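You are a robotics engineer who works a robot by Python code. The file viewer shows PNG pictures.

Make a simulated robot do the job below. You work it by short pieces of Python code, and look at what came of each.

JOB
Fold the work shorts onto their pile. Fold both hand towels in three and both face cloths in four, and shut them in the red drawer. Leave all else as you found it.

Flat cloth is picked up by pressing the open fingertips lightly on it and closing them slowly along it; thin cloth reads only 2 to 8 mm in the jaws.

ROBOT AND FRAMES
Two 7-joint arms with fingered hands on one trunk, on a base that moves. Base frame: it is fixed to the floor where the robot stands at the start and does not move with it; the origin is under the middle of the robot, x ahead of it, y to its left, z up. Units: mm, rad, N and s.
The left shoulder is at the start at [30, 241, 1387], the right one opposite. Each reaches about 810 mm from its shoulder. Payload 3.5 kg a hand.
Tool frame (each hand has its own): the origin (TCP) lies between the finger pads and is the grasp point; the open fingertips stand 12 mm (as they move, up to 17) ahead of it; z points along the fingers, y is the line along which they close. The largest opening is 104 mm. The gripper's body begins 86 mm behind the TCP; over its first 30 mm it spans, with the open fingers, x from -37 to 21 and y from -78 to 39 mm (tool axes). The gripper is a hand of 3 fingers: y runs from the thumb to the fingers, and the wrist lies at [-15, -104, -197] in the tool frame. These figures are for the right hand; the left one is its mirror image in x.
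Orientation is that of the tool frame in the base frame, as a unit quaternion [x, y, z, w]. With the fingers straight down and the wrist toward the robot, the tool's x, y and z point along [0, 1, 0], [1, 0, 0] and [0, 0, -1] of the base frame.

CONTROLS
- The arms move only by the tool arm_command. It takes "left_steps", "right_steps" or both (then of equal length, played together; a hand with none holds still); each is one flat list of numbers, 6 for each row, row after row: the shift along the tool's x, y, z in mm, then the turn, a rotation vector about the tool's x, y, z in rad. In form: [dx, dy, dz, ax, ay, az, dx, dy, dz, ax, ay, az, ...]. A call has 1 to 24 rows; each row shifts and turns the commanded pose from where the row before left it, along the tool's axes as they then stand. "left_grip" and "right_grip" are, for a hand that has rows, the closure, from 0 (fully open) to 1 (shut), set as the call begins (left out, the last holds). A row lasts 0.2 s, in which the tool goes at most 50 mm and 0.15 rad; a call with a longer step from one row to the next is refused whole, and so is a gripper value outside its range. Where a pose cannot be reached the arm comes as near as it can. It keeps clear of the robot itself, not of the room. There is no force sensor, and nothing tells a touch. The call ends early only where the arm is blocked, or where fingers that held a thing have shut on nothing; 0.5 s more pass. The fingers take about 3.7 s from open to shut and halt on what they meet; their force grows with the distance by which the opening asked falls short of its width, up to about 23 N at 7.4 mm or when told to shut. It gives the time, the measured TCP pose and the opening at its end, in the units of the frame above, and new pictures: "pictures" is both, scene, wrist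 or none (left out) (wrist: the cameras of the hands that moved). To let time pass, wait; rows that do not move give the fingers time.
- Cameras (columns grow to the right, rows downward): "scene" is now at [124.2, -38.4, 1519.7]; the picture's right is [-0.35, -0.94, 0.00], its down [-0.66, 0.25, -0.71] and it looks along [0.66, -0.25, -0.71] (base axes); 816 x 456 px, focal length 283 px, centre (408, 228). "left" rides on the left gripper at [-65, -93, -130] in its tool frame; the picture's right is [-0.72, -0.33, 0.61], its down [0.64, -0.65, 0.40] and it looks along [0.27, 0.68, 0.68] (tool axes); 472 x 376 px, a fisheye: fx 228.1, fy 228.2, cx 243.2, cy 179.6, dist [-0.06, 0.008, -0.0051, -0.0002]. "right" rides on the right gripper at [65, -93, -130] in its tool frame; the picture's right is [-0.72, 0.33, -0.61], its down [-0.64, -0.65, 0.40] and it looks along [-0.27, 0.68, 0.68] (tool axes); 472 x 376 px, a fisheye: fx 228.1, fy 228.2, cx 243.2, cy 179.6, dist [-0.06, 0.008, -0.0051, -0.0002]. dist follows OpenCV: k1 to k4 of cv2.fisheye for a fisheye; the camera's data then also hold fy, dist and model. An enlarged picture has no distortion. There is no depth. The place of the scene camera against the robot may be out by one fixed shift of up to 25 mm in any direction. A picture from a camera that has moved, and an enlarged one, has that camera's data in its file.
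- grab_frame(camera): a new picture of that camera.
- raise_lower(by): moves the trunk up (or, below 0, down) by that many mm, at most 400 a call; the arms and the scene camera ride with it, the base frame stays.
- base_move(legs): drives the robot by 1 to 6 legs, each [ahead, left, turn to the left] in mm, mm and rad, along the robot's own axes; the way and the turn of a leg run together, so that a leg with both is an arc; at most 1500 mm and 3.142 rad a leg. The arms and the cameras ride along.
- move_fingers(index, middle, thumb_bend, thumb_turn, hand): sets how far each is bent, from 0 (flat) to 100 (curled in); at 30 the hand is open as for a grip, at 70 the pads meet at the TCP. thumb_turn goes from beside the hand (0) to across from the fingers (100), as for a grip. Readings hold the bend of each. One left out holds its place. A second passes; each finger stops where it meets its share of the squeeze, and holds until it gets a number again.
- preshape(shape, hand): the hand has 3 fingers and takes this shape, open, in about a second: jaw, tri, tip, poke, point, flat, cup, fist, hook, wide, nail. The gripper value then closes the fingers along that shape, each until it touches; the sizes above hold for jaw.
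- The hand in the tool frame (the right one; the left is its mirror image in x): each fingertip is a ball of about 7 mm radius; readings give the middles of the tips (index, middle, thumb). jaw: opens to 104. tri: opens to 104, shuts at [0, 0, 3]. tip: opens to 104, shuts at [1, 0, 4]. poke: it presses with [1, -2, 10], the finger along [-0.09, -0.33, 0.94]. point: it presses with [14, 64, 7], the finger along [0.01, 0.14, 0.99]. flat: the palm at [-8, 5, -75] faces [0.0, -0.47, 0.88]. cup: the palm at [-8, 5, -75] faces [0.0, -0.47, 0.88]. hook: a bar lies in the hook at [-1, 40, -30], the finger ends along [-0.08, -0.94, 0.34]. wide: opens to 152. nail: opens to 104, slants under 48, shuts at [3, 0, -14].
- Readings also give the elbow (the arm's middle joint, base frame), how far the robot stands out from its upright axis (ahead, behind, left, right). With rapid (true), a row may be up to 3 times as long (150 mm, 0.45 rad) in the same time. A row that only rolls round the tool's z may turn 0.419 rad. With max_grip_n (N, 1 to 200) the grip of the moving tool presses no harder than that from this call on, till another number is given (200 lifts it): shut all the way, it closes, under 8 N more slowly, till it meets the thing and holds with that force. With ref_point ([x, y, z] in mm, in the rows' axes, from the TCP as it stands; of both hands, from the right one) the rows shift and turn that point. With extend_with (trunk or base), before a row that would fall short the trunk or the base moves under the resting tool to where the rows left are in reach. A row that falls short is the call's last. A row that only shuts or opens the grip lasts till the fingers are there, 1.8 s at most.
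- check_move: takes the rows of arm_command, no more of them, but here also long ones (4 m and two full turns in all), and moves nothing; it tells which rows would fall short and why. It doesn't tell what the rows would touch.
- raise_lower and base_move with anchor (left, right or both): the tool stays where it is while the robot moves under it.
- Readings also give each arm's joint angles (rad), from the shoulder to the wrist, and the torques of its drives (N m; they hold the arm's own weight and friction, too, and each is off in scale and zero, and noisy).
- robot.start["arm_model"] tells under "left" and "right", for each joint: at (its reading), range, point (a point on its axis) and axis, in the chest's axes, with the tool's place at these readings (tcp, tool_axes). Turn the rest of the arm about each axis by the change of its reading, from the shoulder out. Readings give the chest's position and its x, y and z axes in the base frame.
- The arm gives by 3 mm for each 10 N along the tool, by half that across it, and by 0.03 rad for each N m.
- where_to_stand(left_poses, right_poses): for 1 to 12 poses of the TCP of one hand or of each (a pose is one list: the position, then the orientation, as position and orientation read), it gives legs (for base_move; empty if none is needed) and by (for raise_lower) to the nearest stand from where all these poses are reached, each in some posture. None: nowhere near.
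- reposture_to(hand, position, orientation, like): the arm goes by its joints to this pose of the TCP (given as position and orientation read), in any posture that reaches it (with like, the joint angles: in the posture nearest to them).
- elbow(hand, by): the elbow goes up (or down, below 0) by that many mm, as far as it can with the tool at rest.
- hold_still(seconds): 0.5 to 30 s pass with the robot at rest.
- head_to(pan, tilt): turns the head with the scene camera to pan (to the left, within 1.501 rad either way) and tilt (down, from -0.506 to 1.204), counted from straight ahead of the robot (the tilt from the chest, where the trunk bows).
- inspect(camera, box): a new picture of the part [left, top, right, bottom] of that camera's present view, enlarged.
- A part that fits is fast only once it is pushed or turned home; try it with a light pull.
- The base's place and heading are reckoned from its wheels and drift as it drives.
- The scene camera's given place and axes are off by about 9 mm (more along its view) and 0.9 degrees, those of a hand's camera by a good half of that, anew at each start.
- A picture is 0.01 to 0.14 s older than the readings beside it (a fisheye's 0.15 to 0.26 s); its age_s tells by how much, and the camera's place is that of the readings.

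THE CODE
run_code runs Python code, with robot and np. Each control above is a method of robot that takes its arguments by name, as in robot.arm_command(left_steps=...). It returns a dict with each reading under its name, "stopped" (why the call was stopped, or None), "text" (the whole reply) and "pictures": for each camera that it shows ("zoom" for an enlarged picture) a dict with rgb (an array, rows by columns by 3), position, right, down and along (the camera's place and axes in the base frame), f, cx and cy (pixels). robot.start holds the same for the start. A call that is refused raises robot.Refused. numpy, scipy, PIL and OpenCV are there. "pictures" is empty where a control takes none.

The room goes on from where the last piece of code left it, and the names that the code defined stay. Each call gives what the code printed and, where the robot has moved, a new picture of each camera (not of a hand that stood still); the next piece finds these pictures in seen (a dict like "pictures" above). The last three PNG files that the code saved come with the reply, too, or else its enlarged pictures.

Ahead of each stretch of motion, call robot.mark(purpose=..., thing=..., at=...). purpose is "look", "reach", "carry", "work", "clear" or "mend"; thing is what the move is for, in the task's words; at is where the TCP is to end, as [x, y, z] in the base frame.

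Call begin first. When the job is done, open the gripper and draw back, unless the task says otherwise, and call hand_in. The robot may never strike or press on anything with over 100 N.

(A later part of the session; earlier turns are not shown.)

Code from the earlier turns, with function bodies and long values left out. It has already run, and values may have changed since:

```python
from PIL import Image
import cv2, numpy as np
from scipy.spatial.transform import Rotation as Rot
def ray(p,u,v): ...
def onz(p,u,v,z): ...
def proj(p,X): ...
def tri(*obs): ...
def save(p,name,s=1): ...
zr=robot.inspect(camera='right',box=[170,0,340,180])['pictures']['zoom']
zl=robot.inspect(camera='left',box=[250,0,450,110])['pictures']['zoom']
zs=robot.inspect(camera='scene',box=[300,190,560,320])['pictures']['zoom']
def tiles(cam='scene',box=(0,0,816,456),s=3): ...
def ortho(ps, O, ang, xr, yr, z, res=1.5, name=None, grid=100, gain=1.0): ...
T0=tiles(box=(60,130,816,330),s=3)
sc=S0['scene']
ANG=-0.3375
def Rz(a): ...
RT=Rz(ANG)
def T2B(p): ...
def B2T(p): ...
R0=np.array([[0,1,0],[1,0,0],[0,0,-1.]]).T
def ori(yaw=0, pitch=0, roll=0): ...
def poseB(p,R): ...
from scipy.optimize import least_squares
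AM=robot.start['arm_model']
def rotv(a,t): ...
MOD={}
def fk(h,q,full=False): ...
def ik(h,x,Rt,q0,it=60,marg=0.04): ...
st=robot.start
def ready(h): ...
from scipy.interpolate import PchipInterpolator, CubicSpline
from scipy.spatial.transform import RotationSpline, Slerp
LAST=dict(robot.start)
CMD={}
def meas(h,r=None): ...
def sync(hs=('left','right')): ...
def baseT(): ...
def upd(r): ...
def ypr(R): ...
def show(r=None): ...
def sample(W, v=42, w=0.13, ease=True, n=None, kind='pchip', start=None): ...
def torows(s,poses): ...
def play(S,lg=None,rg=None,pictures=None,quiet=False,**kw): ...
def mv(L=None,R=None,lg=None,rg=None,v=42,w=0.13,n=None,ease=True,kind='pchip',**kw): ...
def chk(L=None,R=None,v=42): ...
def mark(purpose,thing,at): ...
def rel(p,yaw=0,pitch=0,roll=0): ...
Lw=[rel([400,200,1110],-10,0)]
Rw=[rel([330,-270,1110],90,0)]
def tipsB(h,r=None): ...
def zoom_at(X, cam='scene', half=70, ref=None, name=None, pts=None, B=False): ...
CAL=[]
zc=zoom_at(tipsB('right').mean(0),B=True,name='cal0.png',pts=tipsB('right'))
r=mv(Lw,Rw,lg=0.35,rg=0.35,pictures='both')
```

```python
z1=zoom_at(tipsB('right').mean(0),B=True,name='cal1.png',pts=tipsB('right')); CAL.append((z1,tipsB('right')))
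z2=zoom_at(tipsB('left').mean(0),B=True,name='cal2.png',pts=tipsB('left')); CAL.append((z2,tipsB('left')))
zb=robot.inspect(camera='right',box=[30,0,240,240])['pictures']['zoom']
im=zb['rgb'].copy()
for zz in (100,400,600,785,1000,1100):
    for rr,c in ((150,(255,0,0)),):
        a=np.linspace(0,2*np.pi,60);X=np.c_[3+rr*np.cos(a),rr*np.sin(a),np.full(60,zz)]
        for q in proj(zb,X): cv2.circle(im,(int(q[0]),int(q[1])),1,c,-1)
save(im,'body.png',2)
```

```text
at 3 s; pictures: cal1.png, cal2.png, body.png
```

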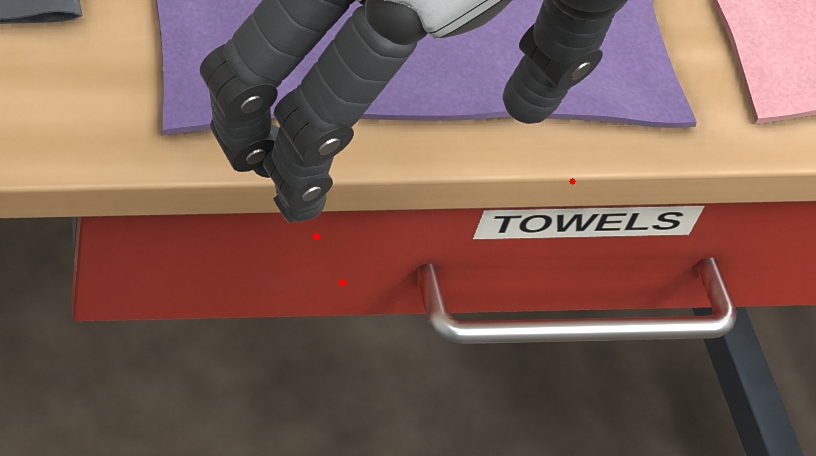

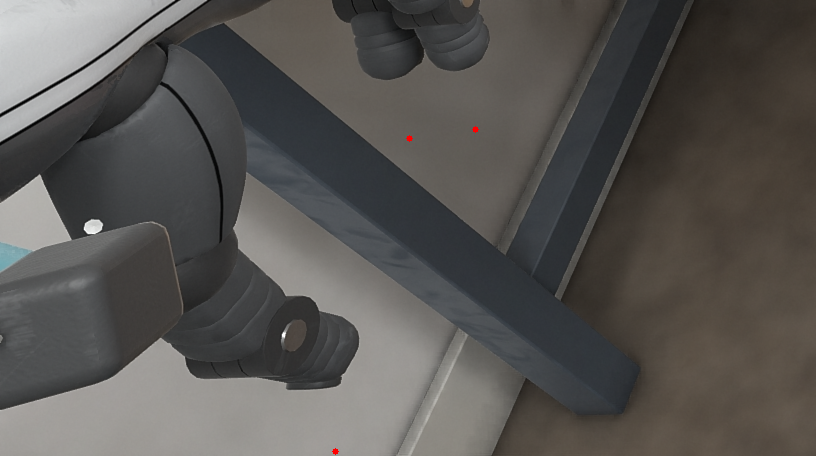

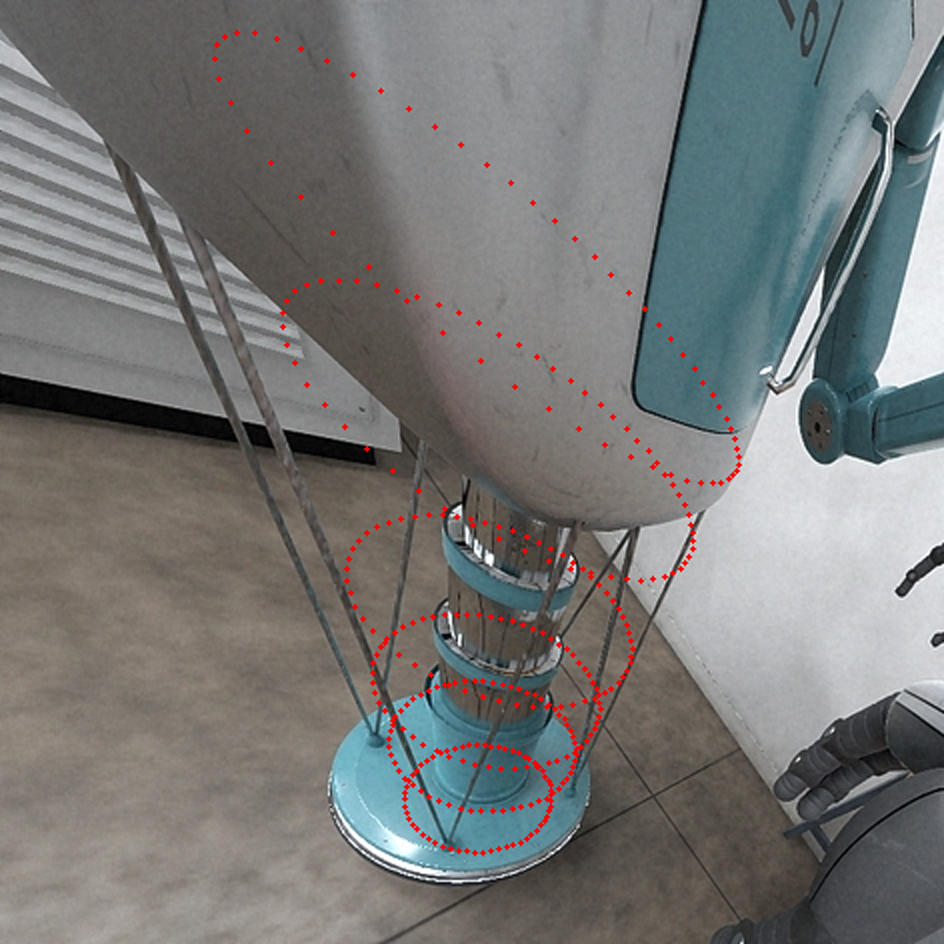

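```python
ST1=dict(LAST)
zr1=robot.inspect(camera='right',box=[190,240,390,376])['pictures']['zoom']; save(zr1,'a.png',2)
zl1=robot.inspect(camera='left',box=[200,0,450,200])['pictures']['zoom']; save(zl1,'b.png',2)
zs1=robot.inspect(camera='scene',box=[220,140,460,275])['pictures']['zoom']; save(zs1,'c.png')
```

```text
at 3 s; pictures: a.png, b.png, c.png
```

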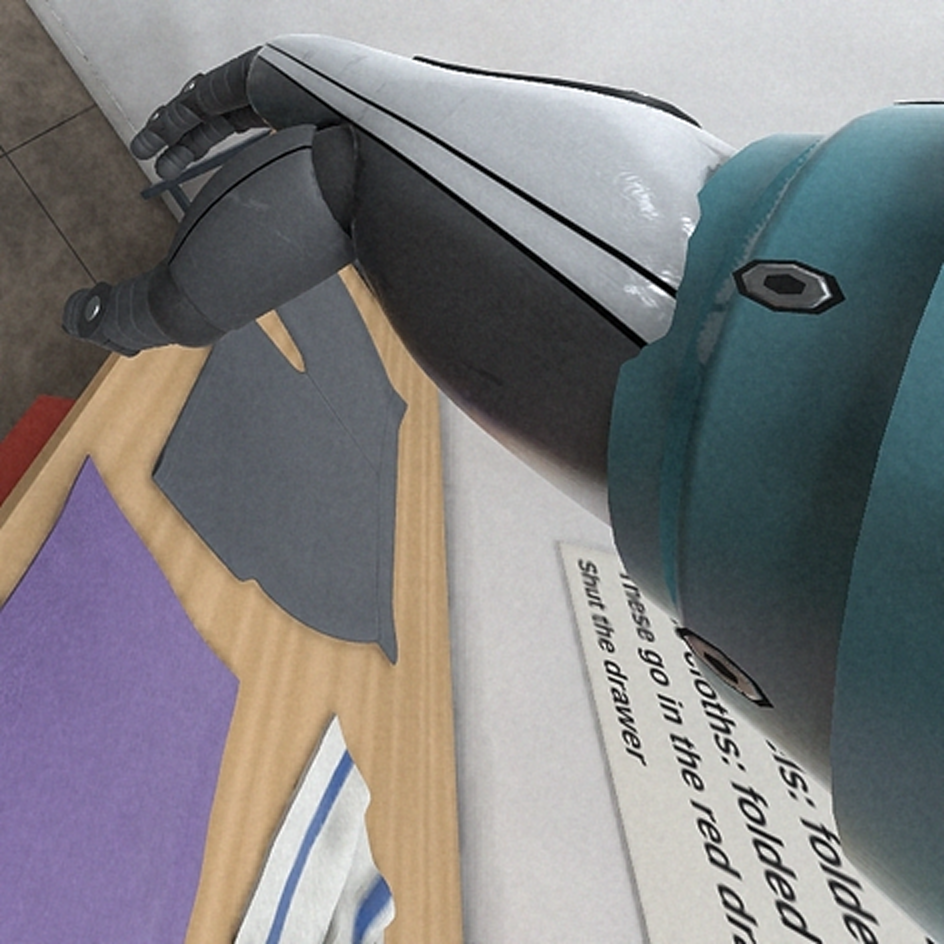

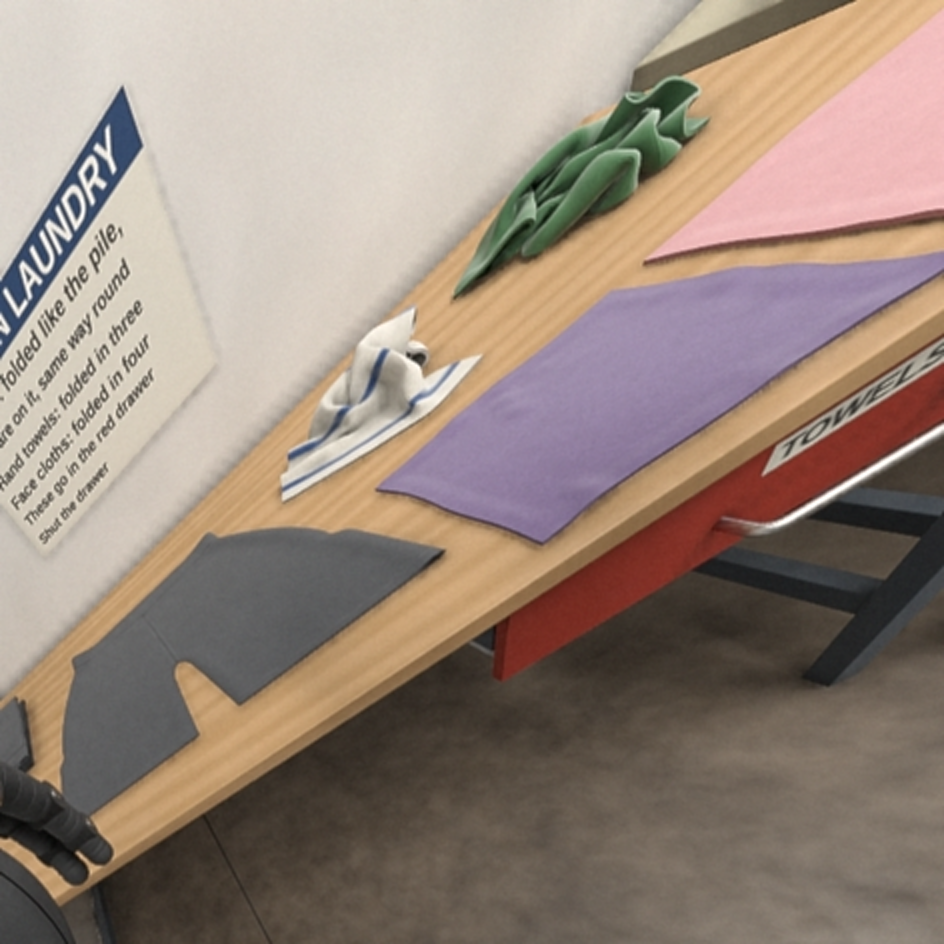

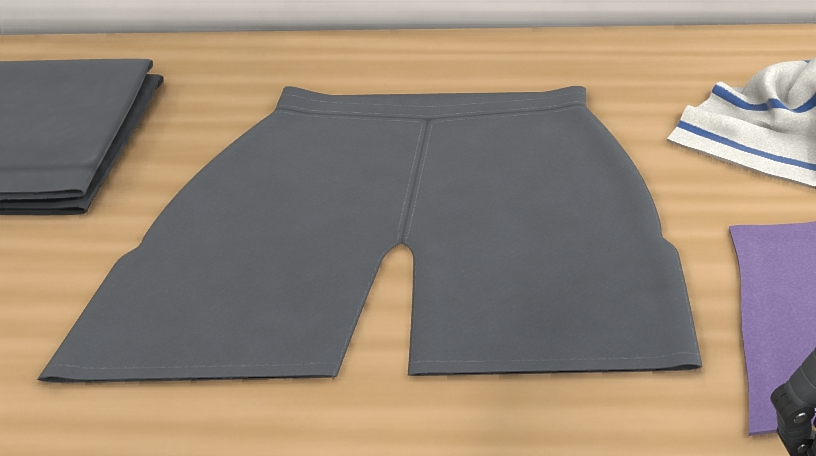

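```python
PAR={'scene':np.zeros(9),'left':np.zeros(6),'right':np.zeros(6)}
def corr(p,cam,head=None,par=None):
    par=(par or PAR)[cam]
    if head is None: head=LAST['robot x, y, heading'][2]
    q=dict(p);C=np.array([p['right'],p['down'],p['along']],float).T
    U,_,Vt=np.linalg.svd(C);C=U@Vt
    q['position']=np.array(p['position'],float)+C@par[:3]+(Rz(head)@par[6:9] if cam=='scene' else 0)
    C=C@Rot.from_rotvec(par[3:6]/1000).as_matrix()
    q['right'],q['down'],q['along']=C.T
    return q
V={'zs':(zs,'scene',0),'zr':(zr,'right',0),'zl':(zl,'left',0),'zr1':(zr1,'right',0),'zl1':(zl1,'left',0),'zs1':(zs1,'scene',0),'c0':(zc,'scene',0),'c1':(z1,'scene',0),'c2':(z2,'scene',0)}
OBS={'pNL':dict(zs=(443,269),zr=(212,347),zl=(95,279),zr1=(44,227.5),zl1=(270.5,271),zs1=(750,433)),
'pFL':dict(zs=(425,77),zr=(315,320),zl=(58,235),zr1=(119,340.5),zl1=(189,244.5),zs1=(729,226)),
'pFR':dict(zs=(658,75),zl1=(304.5,146.5)),
'pNR':dict(zs=(728,265),zl=(420,16)),
'kFL':dict(zs=(685,74),zl1=(322.5,131),zl=(251,43)),
'hemR':dict(zs=(398,207),zr=(231,304),zl=(57,283),zr1=(76.5,239.5),zl1=(222,275.5),zs1=(702,367)),
'inR':dict(zs=(126,214),zr=(87,99),zl1=(120,352),zs1=(409,374)),
'inL':dict(zs=(60,216),zl1=(99.5,367.5),zs1=(336,376)),
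'crotch':dict(zs=(120,94),zr=(171,119),zr1=(151.5,186),zl1=(90.5,331),zs1=(402,243)),
'wR':dict(zr1=(198,331.5),zl1=(104,267),zs1=(585,87)),
'wL':dict(zr1=(203,203),zl1=(37,329),zs1=(285,87)),
'white':dict(zl=(23,241),zr=(327,281),zr1=(167.5,357.5),zl1=(141.5,250),zs1=(667,139)),
'drBL':dict(zs=(395,372),zr=(105,401),zl=(101,380),zl1=(251.5,339.5)),
'labBL':dict(zs=(611,328),zl=(256,236),zl1=(381.5,237.5))}
FLAT=['pNL','pFL','pFR','pNR','kFL','hemR','inR','inL','crotch','wR','wL','white']
KNOWN=[('c1',CAL[1][1][2],(528,100),5),('c1',CAL[1][1][0],(299,201),6),('c2',CAL[2][1][0],(388,50),6),('c2',CAL[2][1][1],(456,42),6),('c2',CAL[2][1][2],(318,360),10),('c0',CAL[0][1][0],(309,85),7)]
print(proj(z2,CAL[2][1]),proj(z1,CAL[1][1]),proj(zc,CAL[0][1]))
def bundle():
    names=list(OBS)
    X0=np.array([tri(*[(corr(*V[k]),*uv) for k,uv in OBS[n].items()])[0] for n in names])
    def un(x): return {'scene':x[:9],'left':x[9:15],'right':x[15:21]},x[21],x[22:].reshape(-1,3)
    def res(x):
        par,zt,X=un(x);C={k:corr(*v,par=par) for k,v in V.items()};r=[]
        for n,Xn in zip(names,X):
            for k,uv in OBS[n].items(): r+=list((proj(C[k],Xn)-uv)/1.3)
            if n in FLAT:r.append((Xn[2]-zt)/2.5)
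        for k,Xk,uv,s in KNOWN:r+=list((proj(C[k],Xk)-uv)/s)
        r+=list(par['scene']/[5,5,7,9,9,9,12,12,12])+list(par['left']/[3,3,4,5,5,5])+list(par['right']/[3,3,4,5,5,5])
        return np.array(r)
    s=least_squares(res,np.r_[PAR['scene'],PAR['left'],PAR['right'],785,X0.ravel()],loss='soft_l1')
    par,zt,X=un(s.x);PAR.update(par);print(par,zt,'rms',np.sqrt(np.mean(s.fun**2)),'sd z',np.sqrt(np.linalg.inv(s.jac.T@s.jac)[21,21]))
    for n,x in zip(names,X):print(n,B2T(x))
    return zt
zt=bundle()
ortho([corr(p,'scene',0) for p in [sc]+T0],(0,0),ANG,(450,1500),(-1200,1200),zt-2,res=1.6,name='map0.png');
```

```text
[[475.3 129.3]
 [408.9 138.1]
 [334.5 451.4]] [[341.5 281.6]
 [315.5 235.9]
 [572.2 181.3]] [[340.8 156.2]
 [373.5 140.1]
 [533.8 428.4]]
{'scene': array([  0.9,   2. ,  -0.5,  -9.5,   4.7,   0.8, -16.3,  -1.7,  -7.6]), 'left': array([ 1.2, -0.1, -1.8,  6.4, -0.2, -1.5]), 'right': array([ 3. , -0.4,  7.2,  0.4, -1.3,  1. ])} 807.2938891163041 rms 1.3835778752166252 sd z 3.674450904038623
pNL [ 630.7 -121.8  807.3]
pFL [ 914.3 -131.   807.2]
pFR [ 912.9 -412.6  806. ]
pNR [ 626.2 -400.8  810.1]
kFL [ 912.1 -445.3  807.3]
hemR [709.9 -83.  808.7]
inR [710.1 197.2 805.6]
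inL [708.4 265.6 806.9]
crotch [898.1 230.5 804.2]
wR [1195.    34.6  807.6]
wL [1205.2  427.1  807.7]
white [1077.3  -70.1  808.6]
drBL [610.7 -80.9 651.2]
labBL [ 609.8 -298.5  728.5]
at 3 s; pictures: map0.png
```

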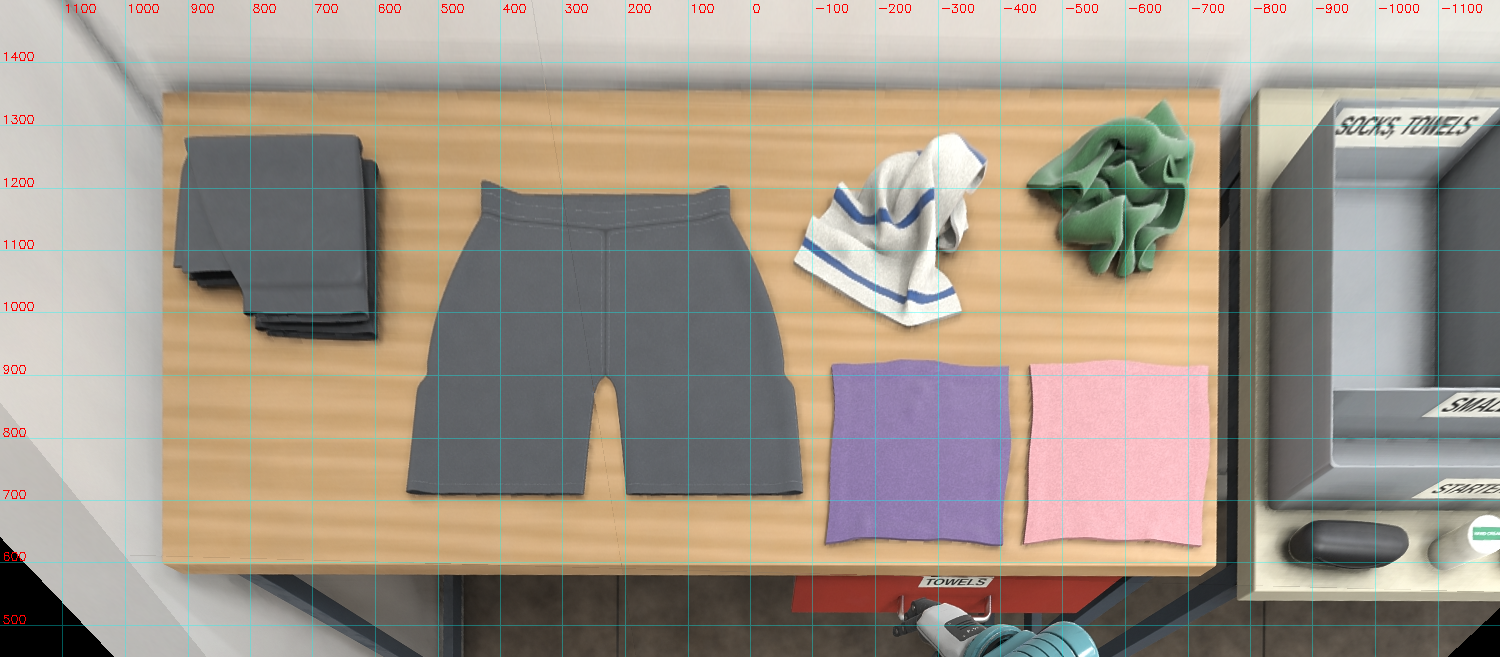

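```python
KNOWN[2]=('c2',CAL[2][1][1],(388,50),6);KNOWN[3]=('c2',CAL[2][1][0],(456,42),6)
zt=bundle()
scC=corr(sc,'scene',0)
for n,(u,v,z) in dict(fl=(80,286,zt-4),fr=(647,272,zt-4),bl=(201,151,zt-4),br=(553,147,zt-4),legfoot=(224,362,0),wall1=(172,440,0),wall2=(205,372,0),rleg=(543,355,0),rleg2=(572,363,0)).items(): print(n,B2T(onz(scC,u,v,z)))
zp=robot.inspect(camera='scene',box=[160,140,296,216])['pictures']['zoom']
im=np.clip(zp['rgb'].astype(float)*2.0,0,255).astype(np.uint8);save(im,'pile.png',1.6)
```

```text
{'scene': array([  0.8,   2. ,  -0.6,  -9.1,   4.8,   0.2, -16.7,  -1.2,  -7.3]), 'left': array([ 1. ,  0.1, -2.1,  6.2, -0.4, -1.8]), 'right': array([ 3. , -0.5,  6.9,  0.6, -1.3,  0.6])} 807.4024683438782 rms 0.5263937963852939 sd z 3.656284112496414
pNL [ 630.7 -121.6  807.4]
pFL [ 914.6 -130.8  807.4]
pFR [ 913.5 -412.7  806. ]
pNR [ 626.4 -401.   810.1]
kFL [ 912.8 -445.4  807.4]
hemR [710.  -82.8 808.8]
inR [710.  197.6 805.6]
inL [708.2 266.  807.1]
crotch [898.2 231.  804.3]
wR [1195.6   35.1  807.8]
wL [1205.4  427.9  807.8]
white [1077.8  -69.8  808.8]
drBL [610.7 -80.7 651.3]
labBL [ 609.9 -298.6  728.5]
fl [597.3 935.9 803.4]
fr [ 602.6 -749.5  803.4]
bl [1350.9  948.7  803.4]
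br [1349.3 -752.   803.4]
legfoot [665.4 915.9   0. ]
wall1 [ 346.3 1002.1    0. ]
wall2 [619.7 990.    0. ]
rleg [ 655.1 -726.2    0. ]
rleg2 [ 611.7 -860.     0. ]
at 3 s; pictures: pile.png
```

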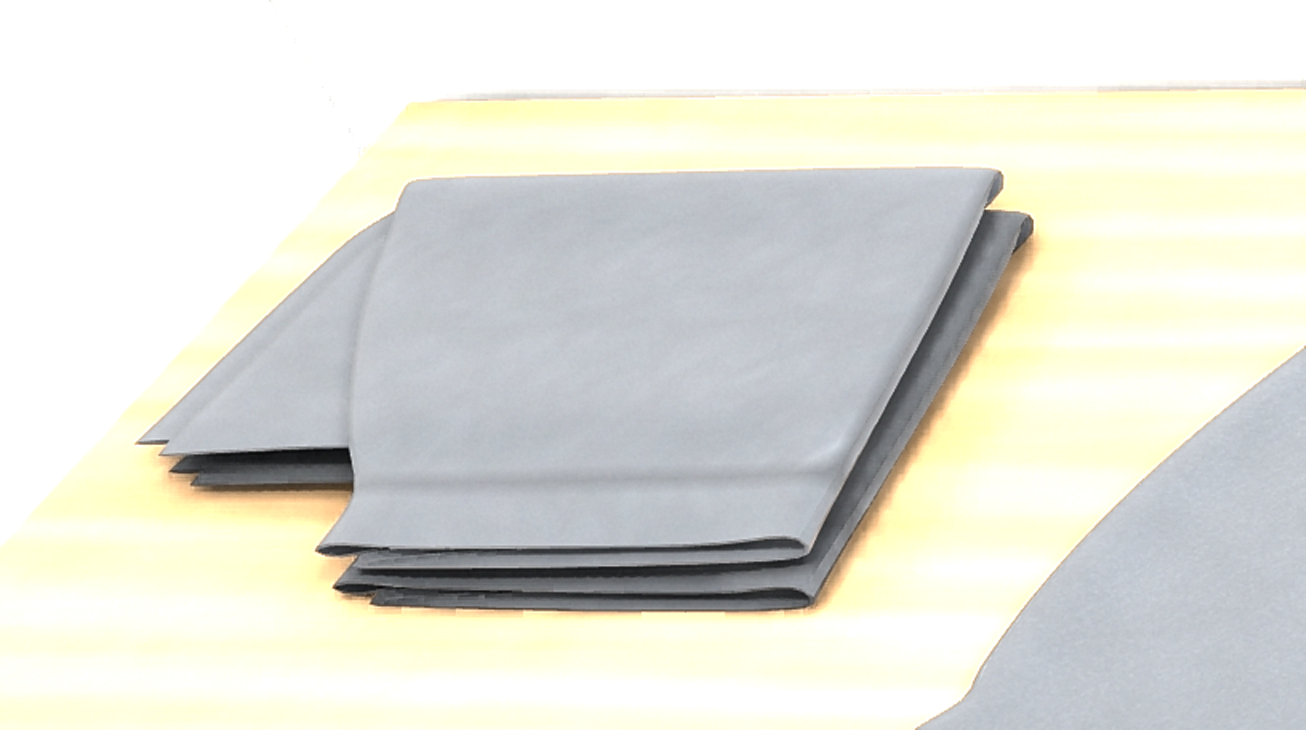

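```python
zbC=corr(zb,'right')
for uv in [(449,843),(375,741),(571,792),(480,883),(330,790),(590,790)]:
    print(uv,[onz(zbC,uv[0]/2,uv[1]/2,z) for z in (80,120,160)])
for uv in [(108,147),(185,215),(575,525),(635,530),(702,512),(422,442),(600,530),(720,495),(775,388)]:
    print(uv,[onz(zbC,uv[0]/2,uv[1]/2,z) for z in (950,1000,1050,1100)])
```

```text
(449, 843) [array([  33. , -125.5,   80. ]), array([  41.2, -133.5,  120. ]), array([  49.4, -141.5,  160. ])]
(375, 741) [array([-252.3,  -25.5,   80. ]), array([-234.2,  -37. ,  120. ]), array([-216.1,  -48.5,  160. ])]
(571, 792) [array([141.4, 157.9,  80. ]), array([145.9, 140.1, 120. ]), array([150.4, 122.3, 160. ])]
(480, 883) [array([ 149.4, -163. ,   80. ]), array([ 153.6, -169.8,  120. ]), array([ 157.8, -176.5,  160. ])]
(330, 790) [array([-207.4, -158.7,   80. ]), array([-190.8, -165.6,  120. ]), array([-174.3, -172.5,  160. ])]
(590, 790) [array([176.1, 199.4,  80. ]), array([179.4, 180.1, 120. ]), array([182.7, 160.9, 160. ])]
(108, 147) [array([-294.1,  -45.3,  950. ]), array([-196. ,  -99.6, 1000. ]), array([ -98. , -153.9, 1050. ]), array([   0.1, -208.1, 1100. ])]
(185, 215) [array([-248.5,  -43.5,  950. ]), array([-158.4,  -98.1, 1000. ]), array([ -68.2, -152.7, 1050. ]), array([  21.9, -207.3, 1100. ])]
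(575, 525) [array([ 45.6,  10.6, 950. ]), array([  84.7,  -53.4, 1000. ]), array([ 123.9, -117.4, 1050. ]), array([ 163. , -181.3, 1100. ])]
(635, 530) [array([ 69.2,  85.3, 950. ]), array([ 104.3,    8.4, 1000. ]), array([ 139.3,  -68.5, 1050. ]), array([ 174.4, -145.5, 1100. ])]
(702, 512) [array([ 73.7, 252.1, 950. ]), array([ 108. ,  146.2, 1000. ]), array([ 142.3,   40.4, 1050. ]), array([ 176.5,  -65.5, 1100. ])]
(422, 442) [array([-56.2, -53.5, 950. ]), array([   0.6, -106.4, 1000. ]), array([  57.4, -159.2, 1050. ]), array([ 114.2, -212.1, 1100. ])]
(600, 530) [array([ 57.8,  35.3, 950. ]), array([  94.8,  -33. , 1000. ]), array([ 131.8, -101.2, 1050. ]), array([ 168.9, -169.5, 1100. ])]
(720, 495) [array([ 56.4, 345.6, 950. ]), array([  93.6,  223.6, 1000. ]), array([ 130.9,  101.5, 1050. ]), array([ 168.2,  -20.6, 1100. ])]
(775, 388) [array([-212.9, 1205.1,  950. ]), array([-128.9,  934. , 1000. ]), array([ -45. ,  662.8, 1050. ]), array([  39. ,  391.7, 1100. ])]
at 3 s; pictures: none, as the robot has not moved
```

```python
ZT=803.
def leg_to(x,y,hd,frm=None):
    bx,by,a=frm or baseT(); th=np.radians(hd)-a
    d=Rz(-a)[:2,:2]@np.array([x-bx,y-by])
    if abs(th)>1e-4:
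        Vm=np.array([[np.sin(th),-(1-np.cos(th))],[1-np.cos(th),np.sin(th)]])/th; d=np.linalg.solve(Vm,d)
    return [float(d[0]),float(d[1]),float(th)]
def drive(*targets,anchor=None):
    legs=[];frm=baseT()
    old={h:meas(h) for h in CMD};b0=baseT()
    for t in targets:
        legs.append(leg_to(*t,frm=frm));frm=(t[0],t[1],np.radians(t[2]))
    r=upd(robot.base_move(legs=legs,**({'anchor':anchor} if anchor else {})));sync();show(r);return r
def lift(by,anchor=None):
    r=upd(robot.raise_lower(by=float(by),**({'anchor':anchor} if anchor else {})));sync();show(r);return r
def head(pan,tilt): return upd(robot.head_to(pan=float(pan),tilt=float(tilt)))
def scan(xr,yr,z=None,res=1.2,name='map.png',s=2,gain=1.0,grid=100):
    z=ZT+3 if z is None else z
    full=corr(robot.grab_frame(camera='scene')['pictures']['scene'],'scene')
    X=np.array([T2B([x,y,z]) for x in np.linspace(*xr,12) for y in np.linspace(*yr,12)])
    uv=proj(full,X);ok=((X-full['position'])@full['along']>50);uv=np.clip(uv[ok],[0,0],[816,456])
    ps=[full]+[corr(p,'scene') for p in tiles(box=(*uv.min(0),*uv.max(0)),s=s)]
    global PS;PS=ps
    return ortho(ps,(0,0),ANG,xr,yr,z,res=res,name=name,gain=gain,grid=grid)
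mark('reach','work shorts',[750,58,860])
head(0.15,0.92)
r=drive((320,250,-10))
scan((550,1400),(-450,1050),res=1.1);
```

```text
t=7.2 base 311 248 -8.8 chest [ 317.3  248.9 1387.7] bow 0.027
  left [ 736.5  385.  1110.3] ypr [-19.1   0.    0.1] dev [0. 0. 0.] open 66.7 elbow [ 502.7  612.  1144. ] q [0.34, 0.54, -0.36, 2.33, 0.44, -1.72, 0.5]
  right [ 594.4  -68.4 1110.5] ypr [81.  -0.2 -0.1] dev [0. 0. 0.] open 69.6 elbow [ 334.1 -266.4 1264. ] q [0.39, 1.12, -0.39, 2.04, 1.72, -1.4, -0.96]
at 7 s; pictures: scene, right, left, map.png
```

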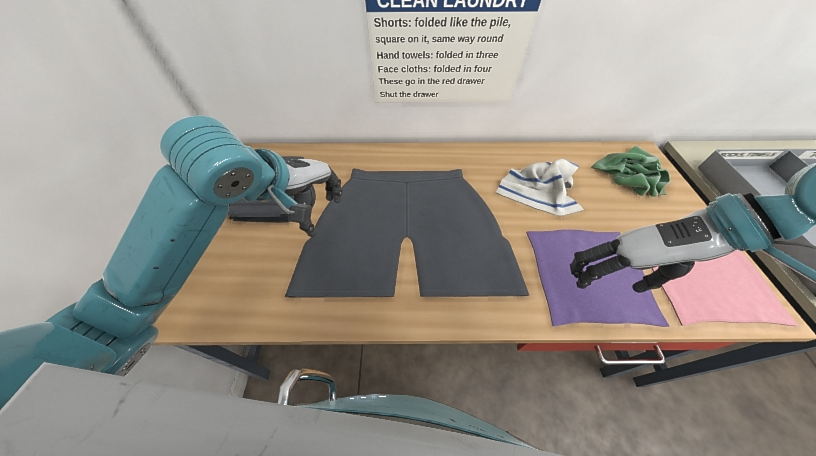

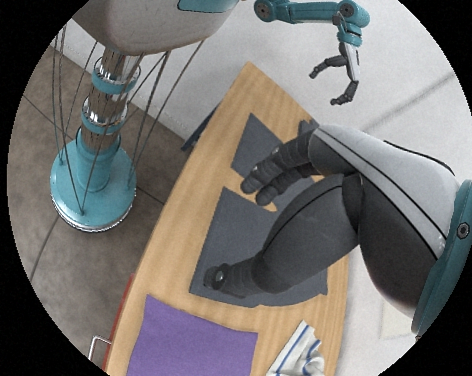

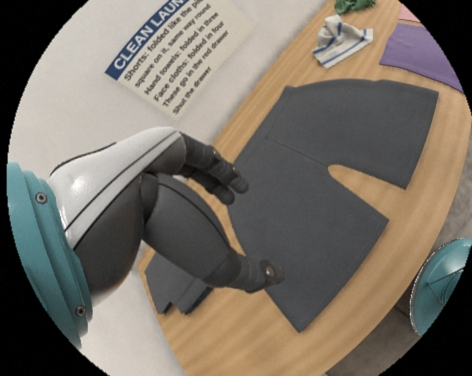

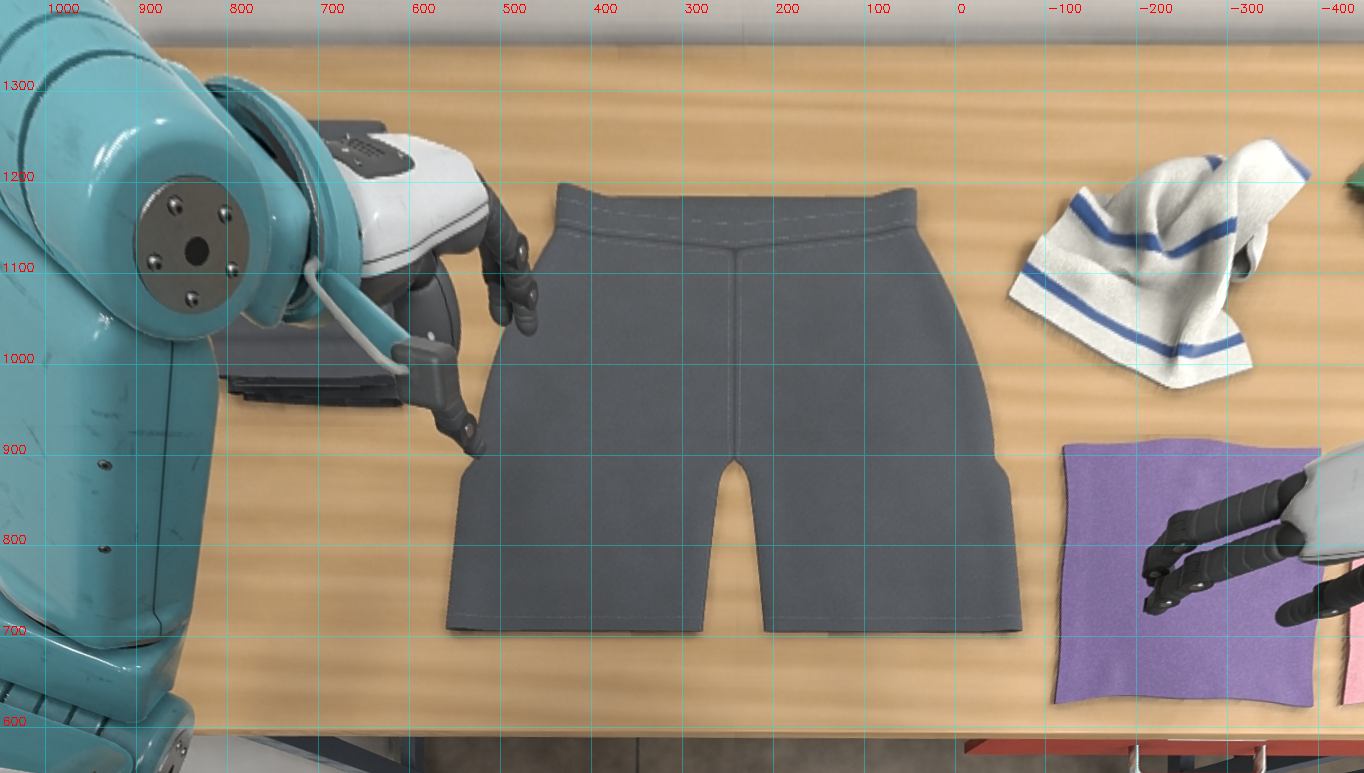

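```python
A1={k:robot.grab_frame(camera=k)['pictures'][k] for k in('scene','left','right')};A1h=LAST['robot x, y, heading'][2]
ortho([corr(A1['left'],'left')],(0,0),ANG,(550,1400),(-450,1050),ZT+3,res=1.5,name='a.png')
s=corr(A1['scene'],'scene');print(B2T(s['position']))
bx,by,a=baseT()
for uv in [(400,396),(300,371),(46,364)]:
    print([Rz(-a)@(B2T(onz(s,*uv,z))-[bx,by,0]) for z in (1350,1250,1150)])
r=lift(-225)
```

```text
[ 408.6  246.6 1498. ]
[array([ 112.3,   18.5, 1350. ]), array([ 122.6,   22.2, 1250. ]), array([ 133. ,   25.8, 1150. ])]
[array([ 115.6,   67. , 1350. ]), array([ 128.3,  103.4, 1250. ]), array([ 140.9,  139.8, 1150. ])]
[array([ 101.2,  188.4, 1350. ]), array([ 104.1,  306.7, 1250. ]), array([ 107. ,  425.1, 1150. ])]
t=10.6 base 310 251 -9.0 chest [ 367.6  242.2 1163. ] bow 0.164
  left [738.2 385.8 885.8] ypr [-19.1   0.3   0. ] dev [0. 0. 0.] open 66.7 elbow [522.5 618.9 911. ] q [0.35, 0.57, -0.33, 2.51, 0.42, -1.78, 0.55]
  right [595.9 -67.5 886.3] ypr [81.1 -0.2 -0.1] dev [0. 0. 0.] open 69.6 elbow [ 339.5 -287.8 1070. ] q [0.24, 1.28, -0.2, 2.22, 1.78, -1.25, -0.95]
at 11 s; pictures: scene, right, left, a.png
```

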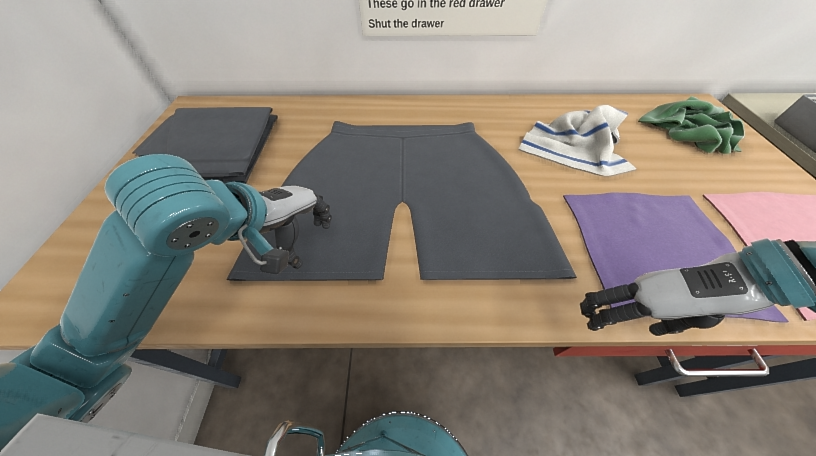

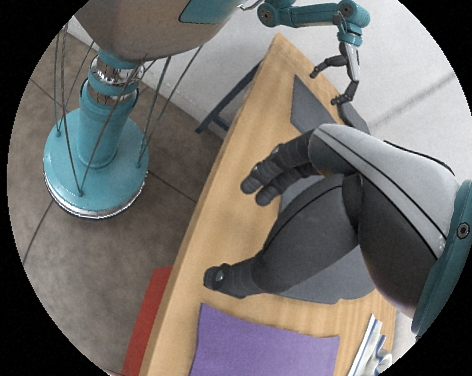

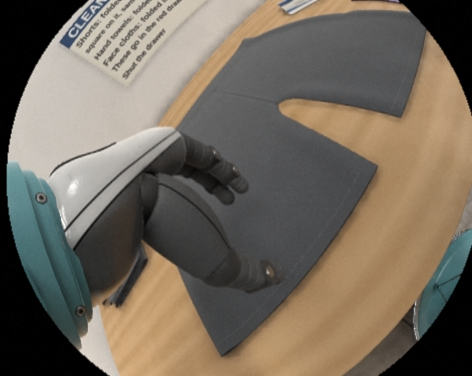

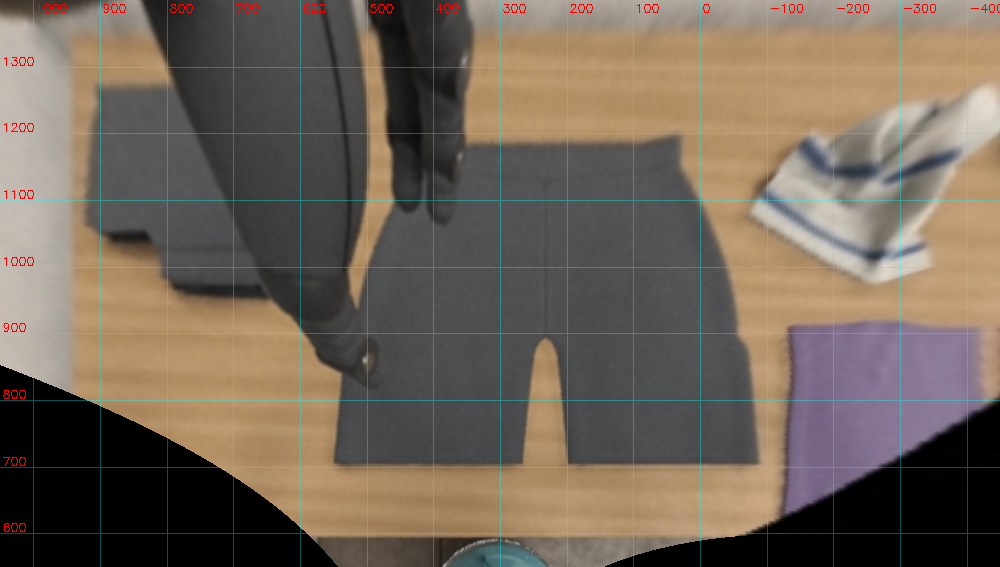

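```python
A2={k:robot.grab_frame(camera=k)['pictures'][k] for k in('scene','left','right')}
scan((550,1400),(-450,1050),res=1.1,name='map.png')
ims=[]
for k,A in (('left',A2),('right',A2),('right',A1)):
    ortho([corr(A[k],k)],(0,0),ANG,(570,950),(-200,620),ZT+3,res=1.0,name='t.png',grid=50);ims.append(np.array(Image.open('t.png')))
save(np.vstack(ims),'a.png')
```

```text
at 11 s; pictures: map.png, t.png, a.png
```

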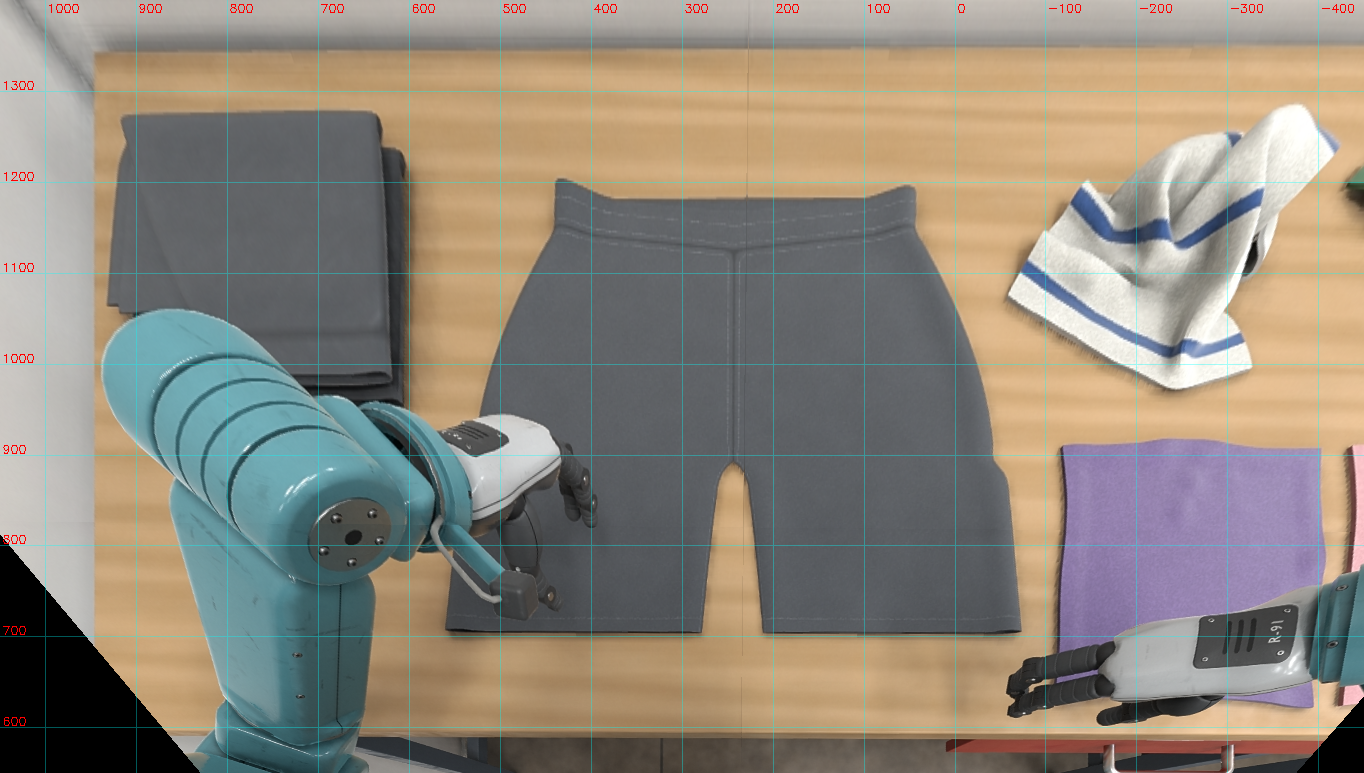

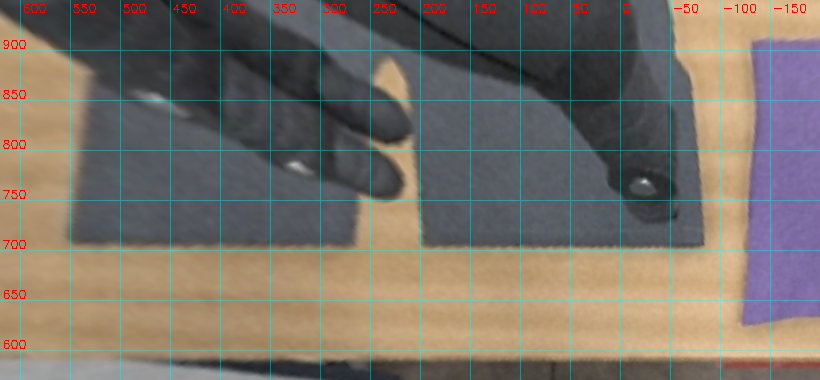

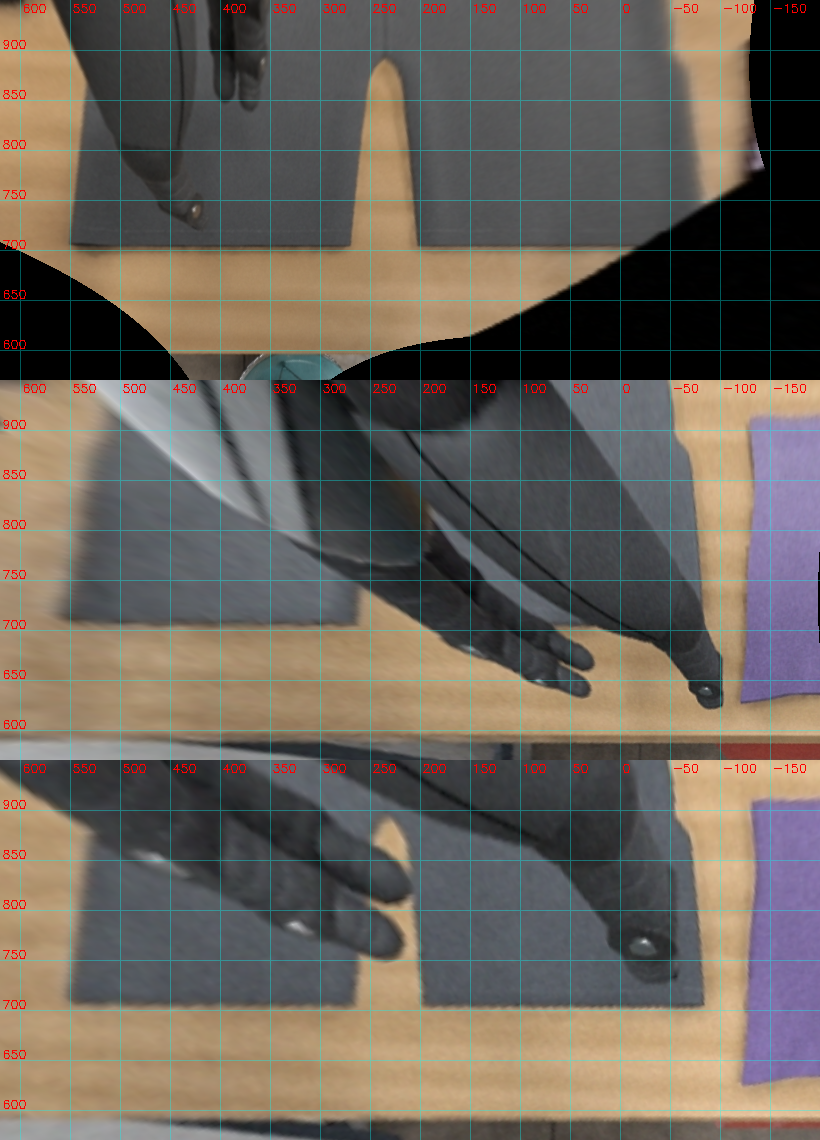

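```python
hd=LAST['robot x, y, heading'][2]
V.update(s2=(A2['scene'],'scene',hd),s1=(A1['scene'],'scene',A1h),l2=(A2['left'],'left',hd),r2=(A2['right'],'right',hd),r1=(A1['right'],'right',hd),l1=(A1['left'],'left',hd))
def px(k,x,y,z=806): return tuple(proj(corr(*V[k]),T2B([x,y,z])))
new={'2hemL':dict(s2=px('s2',560,705),s1=px('s1',560,706),l2=px('l2',551,706),r1=px('r1',553,707),l1=px('l1',549,706)),
'2inL':dict(s2=px('s2',279,704),s1=px('s1',278,706),l2=px('l2',270,704),l1=px('l1',267,705),r1=px('r1',265,705)),
'2inR':dict(s2=px('s2',212,704),s1=px('s1',210,705),l2=px('l2',203,704),l1=px('l1',198,705),r1=px('r1',197,705)),
'2hemR':dict(s2=px('s2',-72,705),s1=px('s1',-74,706),r2=px('r2',-82,704),r1=px('r1',-84,704),l1=px('l1',-88,706)),
'2crotch':dict(s2=px('s2',245,892),s1=px('s1',243,894),l2=px('l2',236,892),r1=px('r1',232,892),l1=px('l1',232,894)),
'2pFL':dict(s2=px('s2',-117,910),s1=px('s1',-120,912),r2=px('r2',-129,914),r1=px('r1',-131,910))}
new={n:{k:px(k,*[None]*0,*(lambda P:(P[1],P[0]))((0,0))) for k in ()} for n in ()} or None
def pxy(k,y,x,z=806): return tuple(proj(corr(*V[k]),T2B([x,y,z])))
raw={'2hemL':dict(s2=(560,705),s1=(560,706),l2=(551,706),r1=(553,707),l1=(549,706)),
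'2inL':dict(s2=(279,704),s1=(278,706),l2=(270,704),l1=(267,705),r1=(265,705)),
'2inR':dict(s2=(212,704),s1=(210,705),l2=(203,704),l1=(198,705),r1=(197,705)),
'2hemR':dict(s2=(-72,705),s1=(-74,706),r2=(-82,704),r1=(-84,704),l1=(-88,706)),
'2crotch':dict(s2=(245,892),s1=(243,894),l2=(236,892),r1=(232,892),l1=(232,894)),
'2pFL':dict(s2=(-117,910),s1=(-120,912),r2=(-129,914),r1=(-131,910))}
for n,d in raw.items(): OBS[n]={k:pxy(k,*p) for k,p in d.items()};FLAT.append(n)
zt=bundle()
zl_=zoom_at(tipsB('left').mean(0),B=True);zr_=zoom_at(tipsB('right').mean(0),B=True)
ims=[]
for z_,h in((zl_,'left'),(zr_,'right')):
    im=z_['rgb'].copy()
    for q in proj(corr(z_,'scene'),tipsB(h)): cv2.circle(im,(int(q[0]),int(q[1])),3,(255,0,0),-1)
    ims.append(im)
save(np.vstack(ims),'a.png')
chk([([742,405,830],ori(-75)),([742,405,816],ori(-75)),([655,405,816],ori(-75))],[([742,62,830],ori(75)),([742,62,816],ori(75)),([655,62,816],ori(75))]);
```

```text
{'scene': array([  3. ,  12.8, -12.6, -12.3,   2. ,   0.7,  -0. ,  -7.2,  -7.4]), 'left': array([ 0.8,  0.5, -2.5,  3.1, -0.7, -0.5]), 'right': array([ 2.1,  0.2,  8.6,  1.7, -2.1, -0.4])} 804.6536743752034 rms 0.5331611461996673 sd z 2.718707124670869
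pNL [ 630.9 -121.1  805.3]
pFL [ 914.4 -129.7  805. ]
pFR [ 913.5 -411.7  803.1]
pNR [ 626.1 -400.4  808.5]
kFL [ 912.5 -444.4  804.8]
hemR [710.1 -82.2 806.6]
inR [710.4 198.8 803.3]
inL [709.  267.6 804.3]
crotch [898.3 232.3 802. ]
wR [1195.2   36.7  805. ]
wL [1205.4  430.   805.1]
white [1077.4  -68.4  806.3]
drBL [610.4 -79.9 649.1]
labBL [ 609.7 -298.1  726.5]
2hemL [705.3 553.3 804.9]
2inL [704.5 269.6 803.5]
2inR [704.6 201.4 803.2]
2hemR [704.  -82.5 805.1]
2crotch [893.6 235.4 804. ]
2pFL [ 910.8 -128.4  804.7]
11 rows: every row is in reach
left fingertips at the last pose, as now bent (base frame): [[742.0, 125.0, 811.0], [759.0, 124.0, 811.0], [754.0, 207.0, 812.0]]
right fingertips at the last pose, as now bent (base frame): [[657.0, -122.0, 811.0], [671.0, -131.0, 811.0], [615.0, -193.0, 812.0]]
at 11 s; pictures: scene, a.png
```

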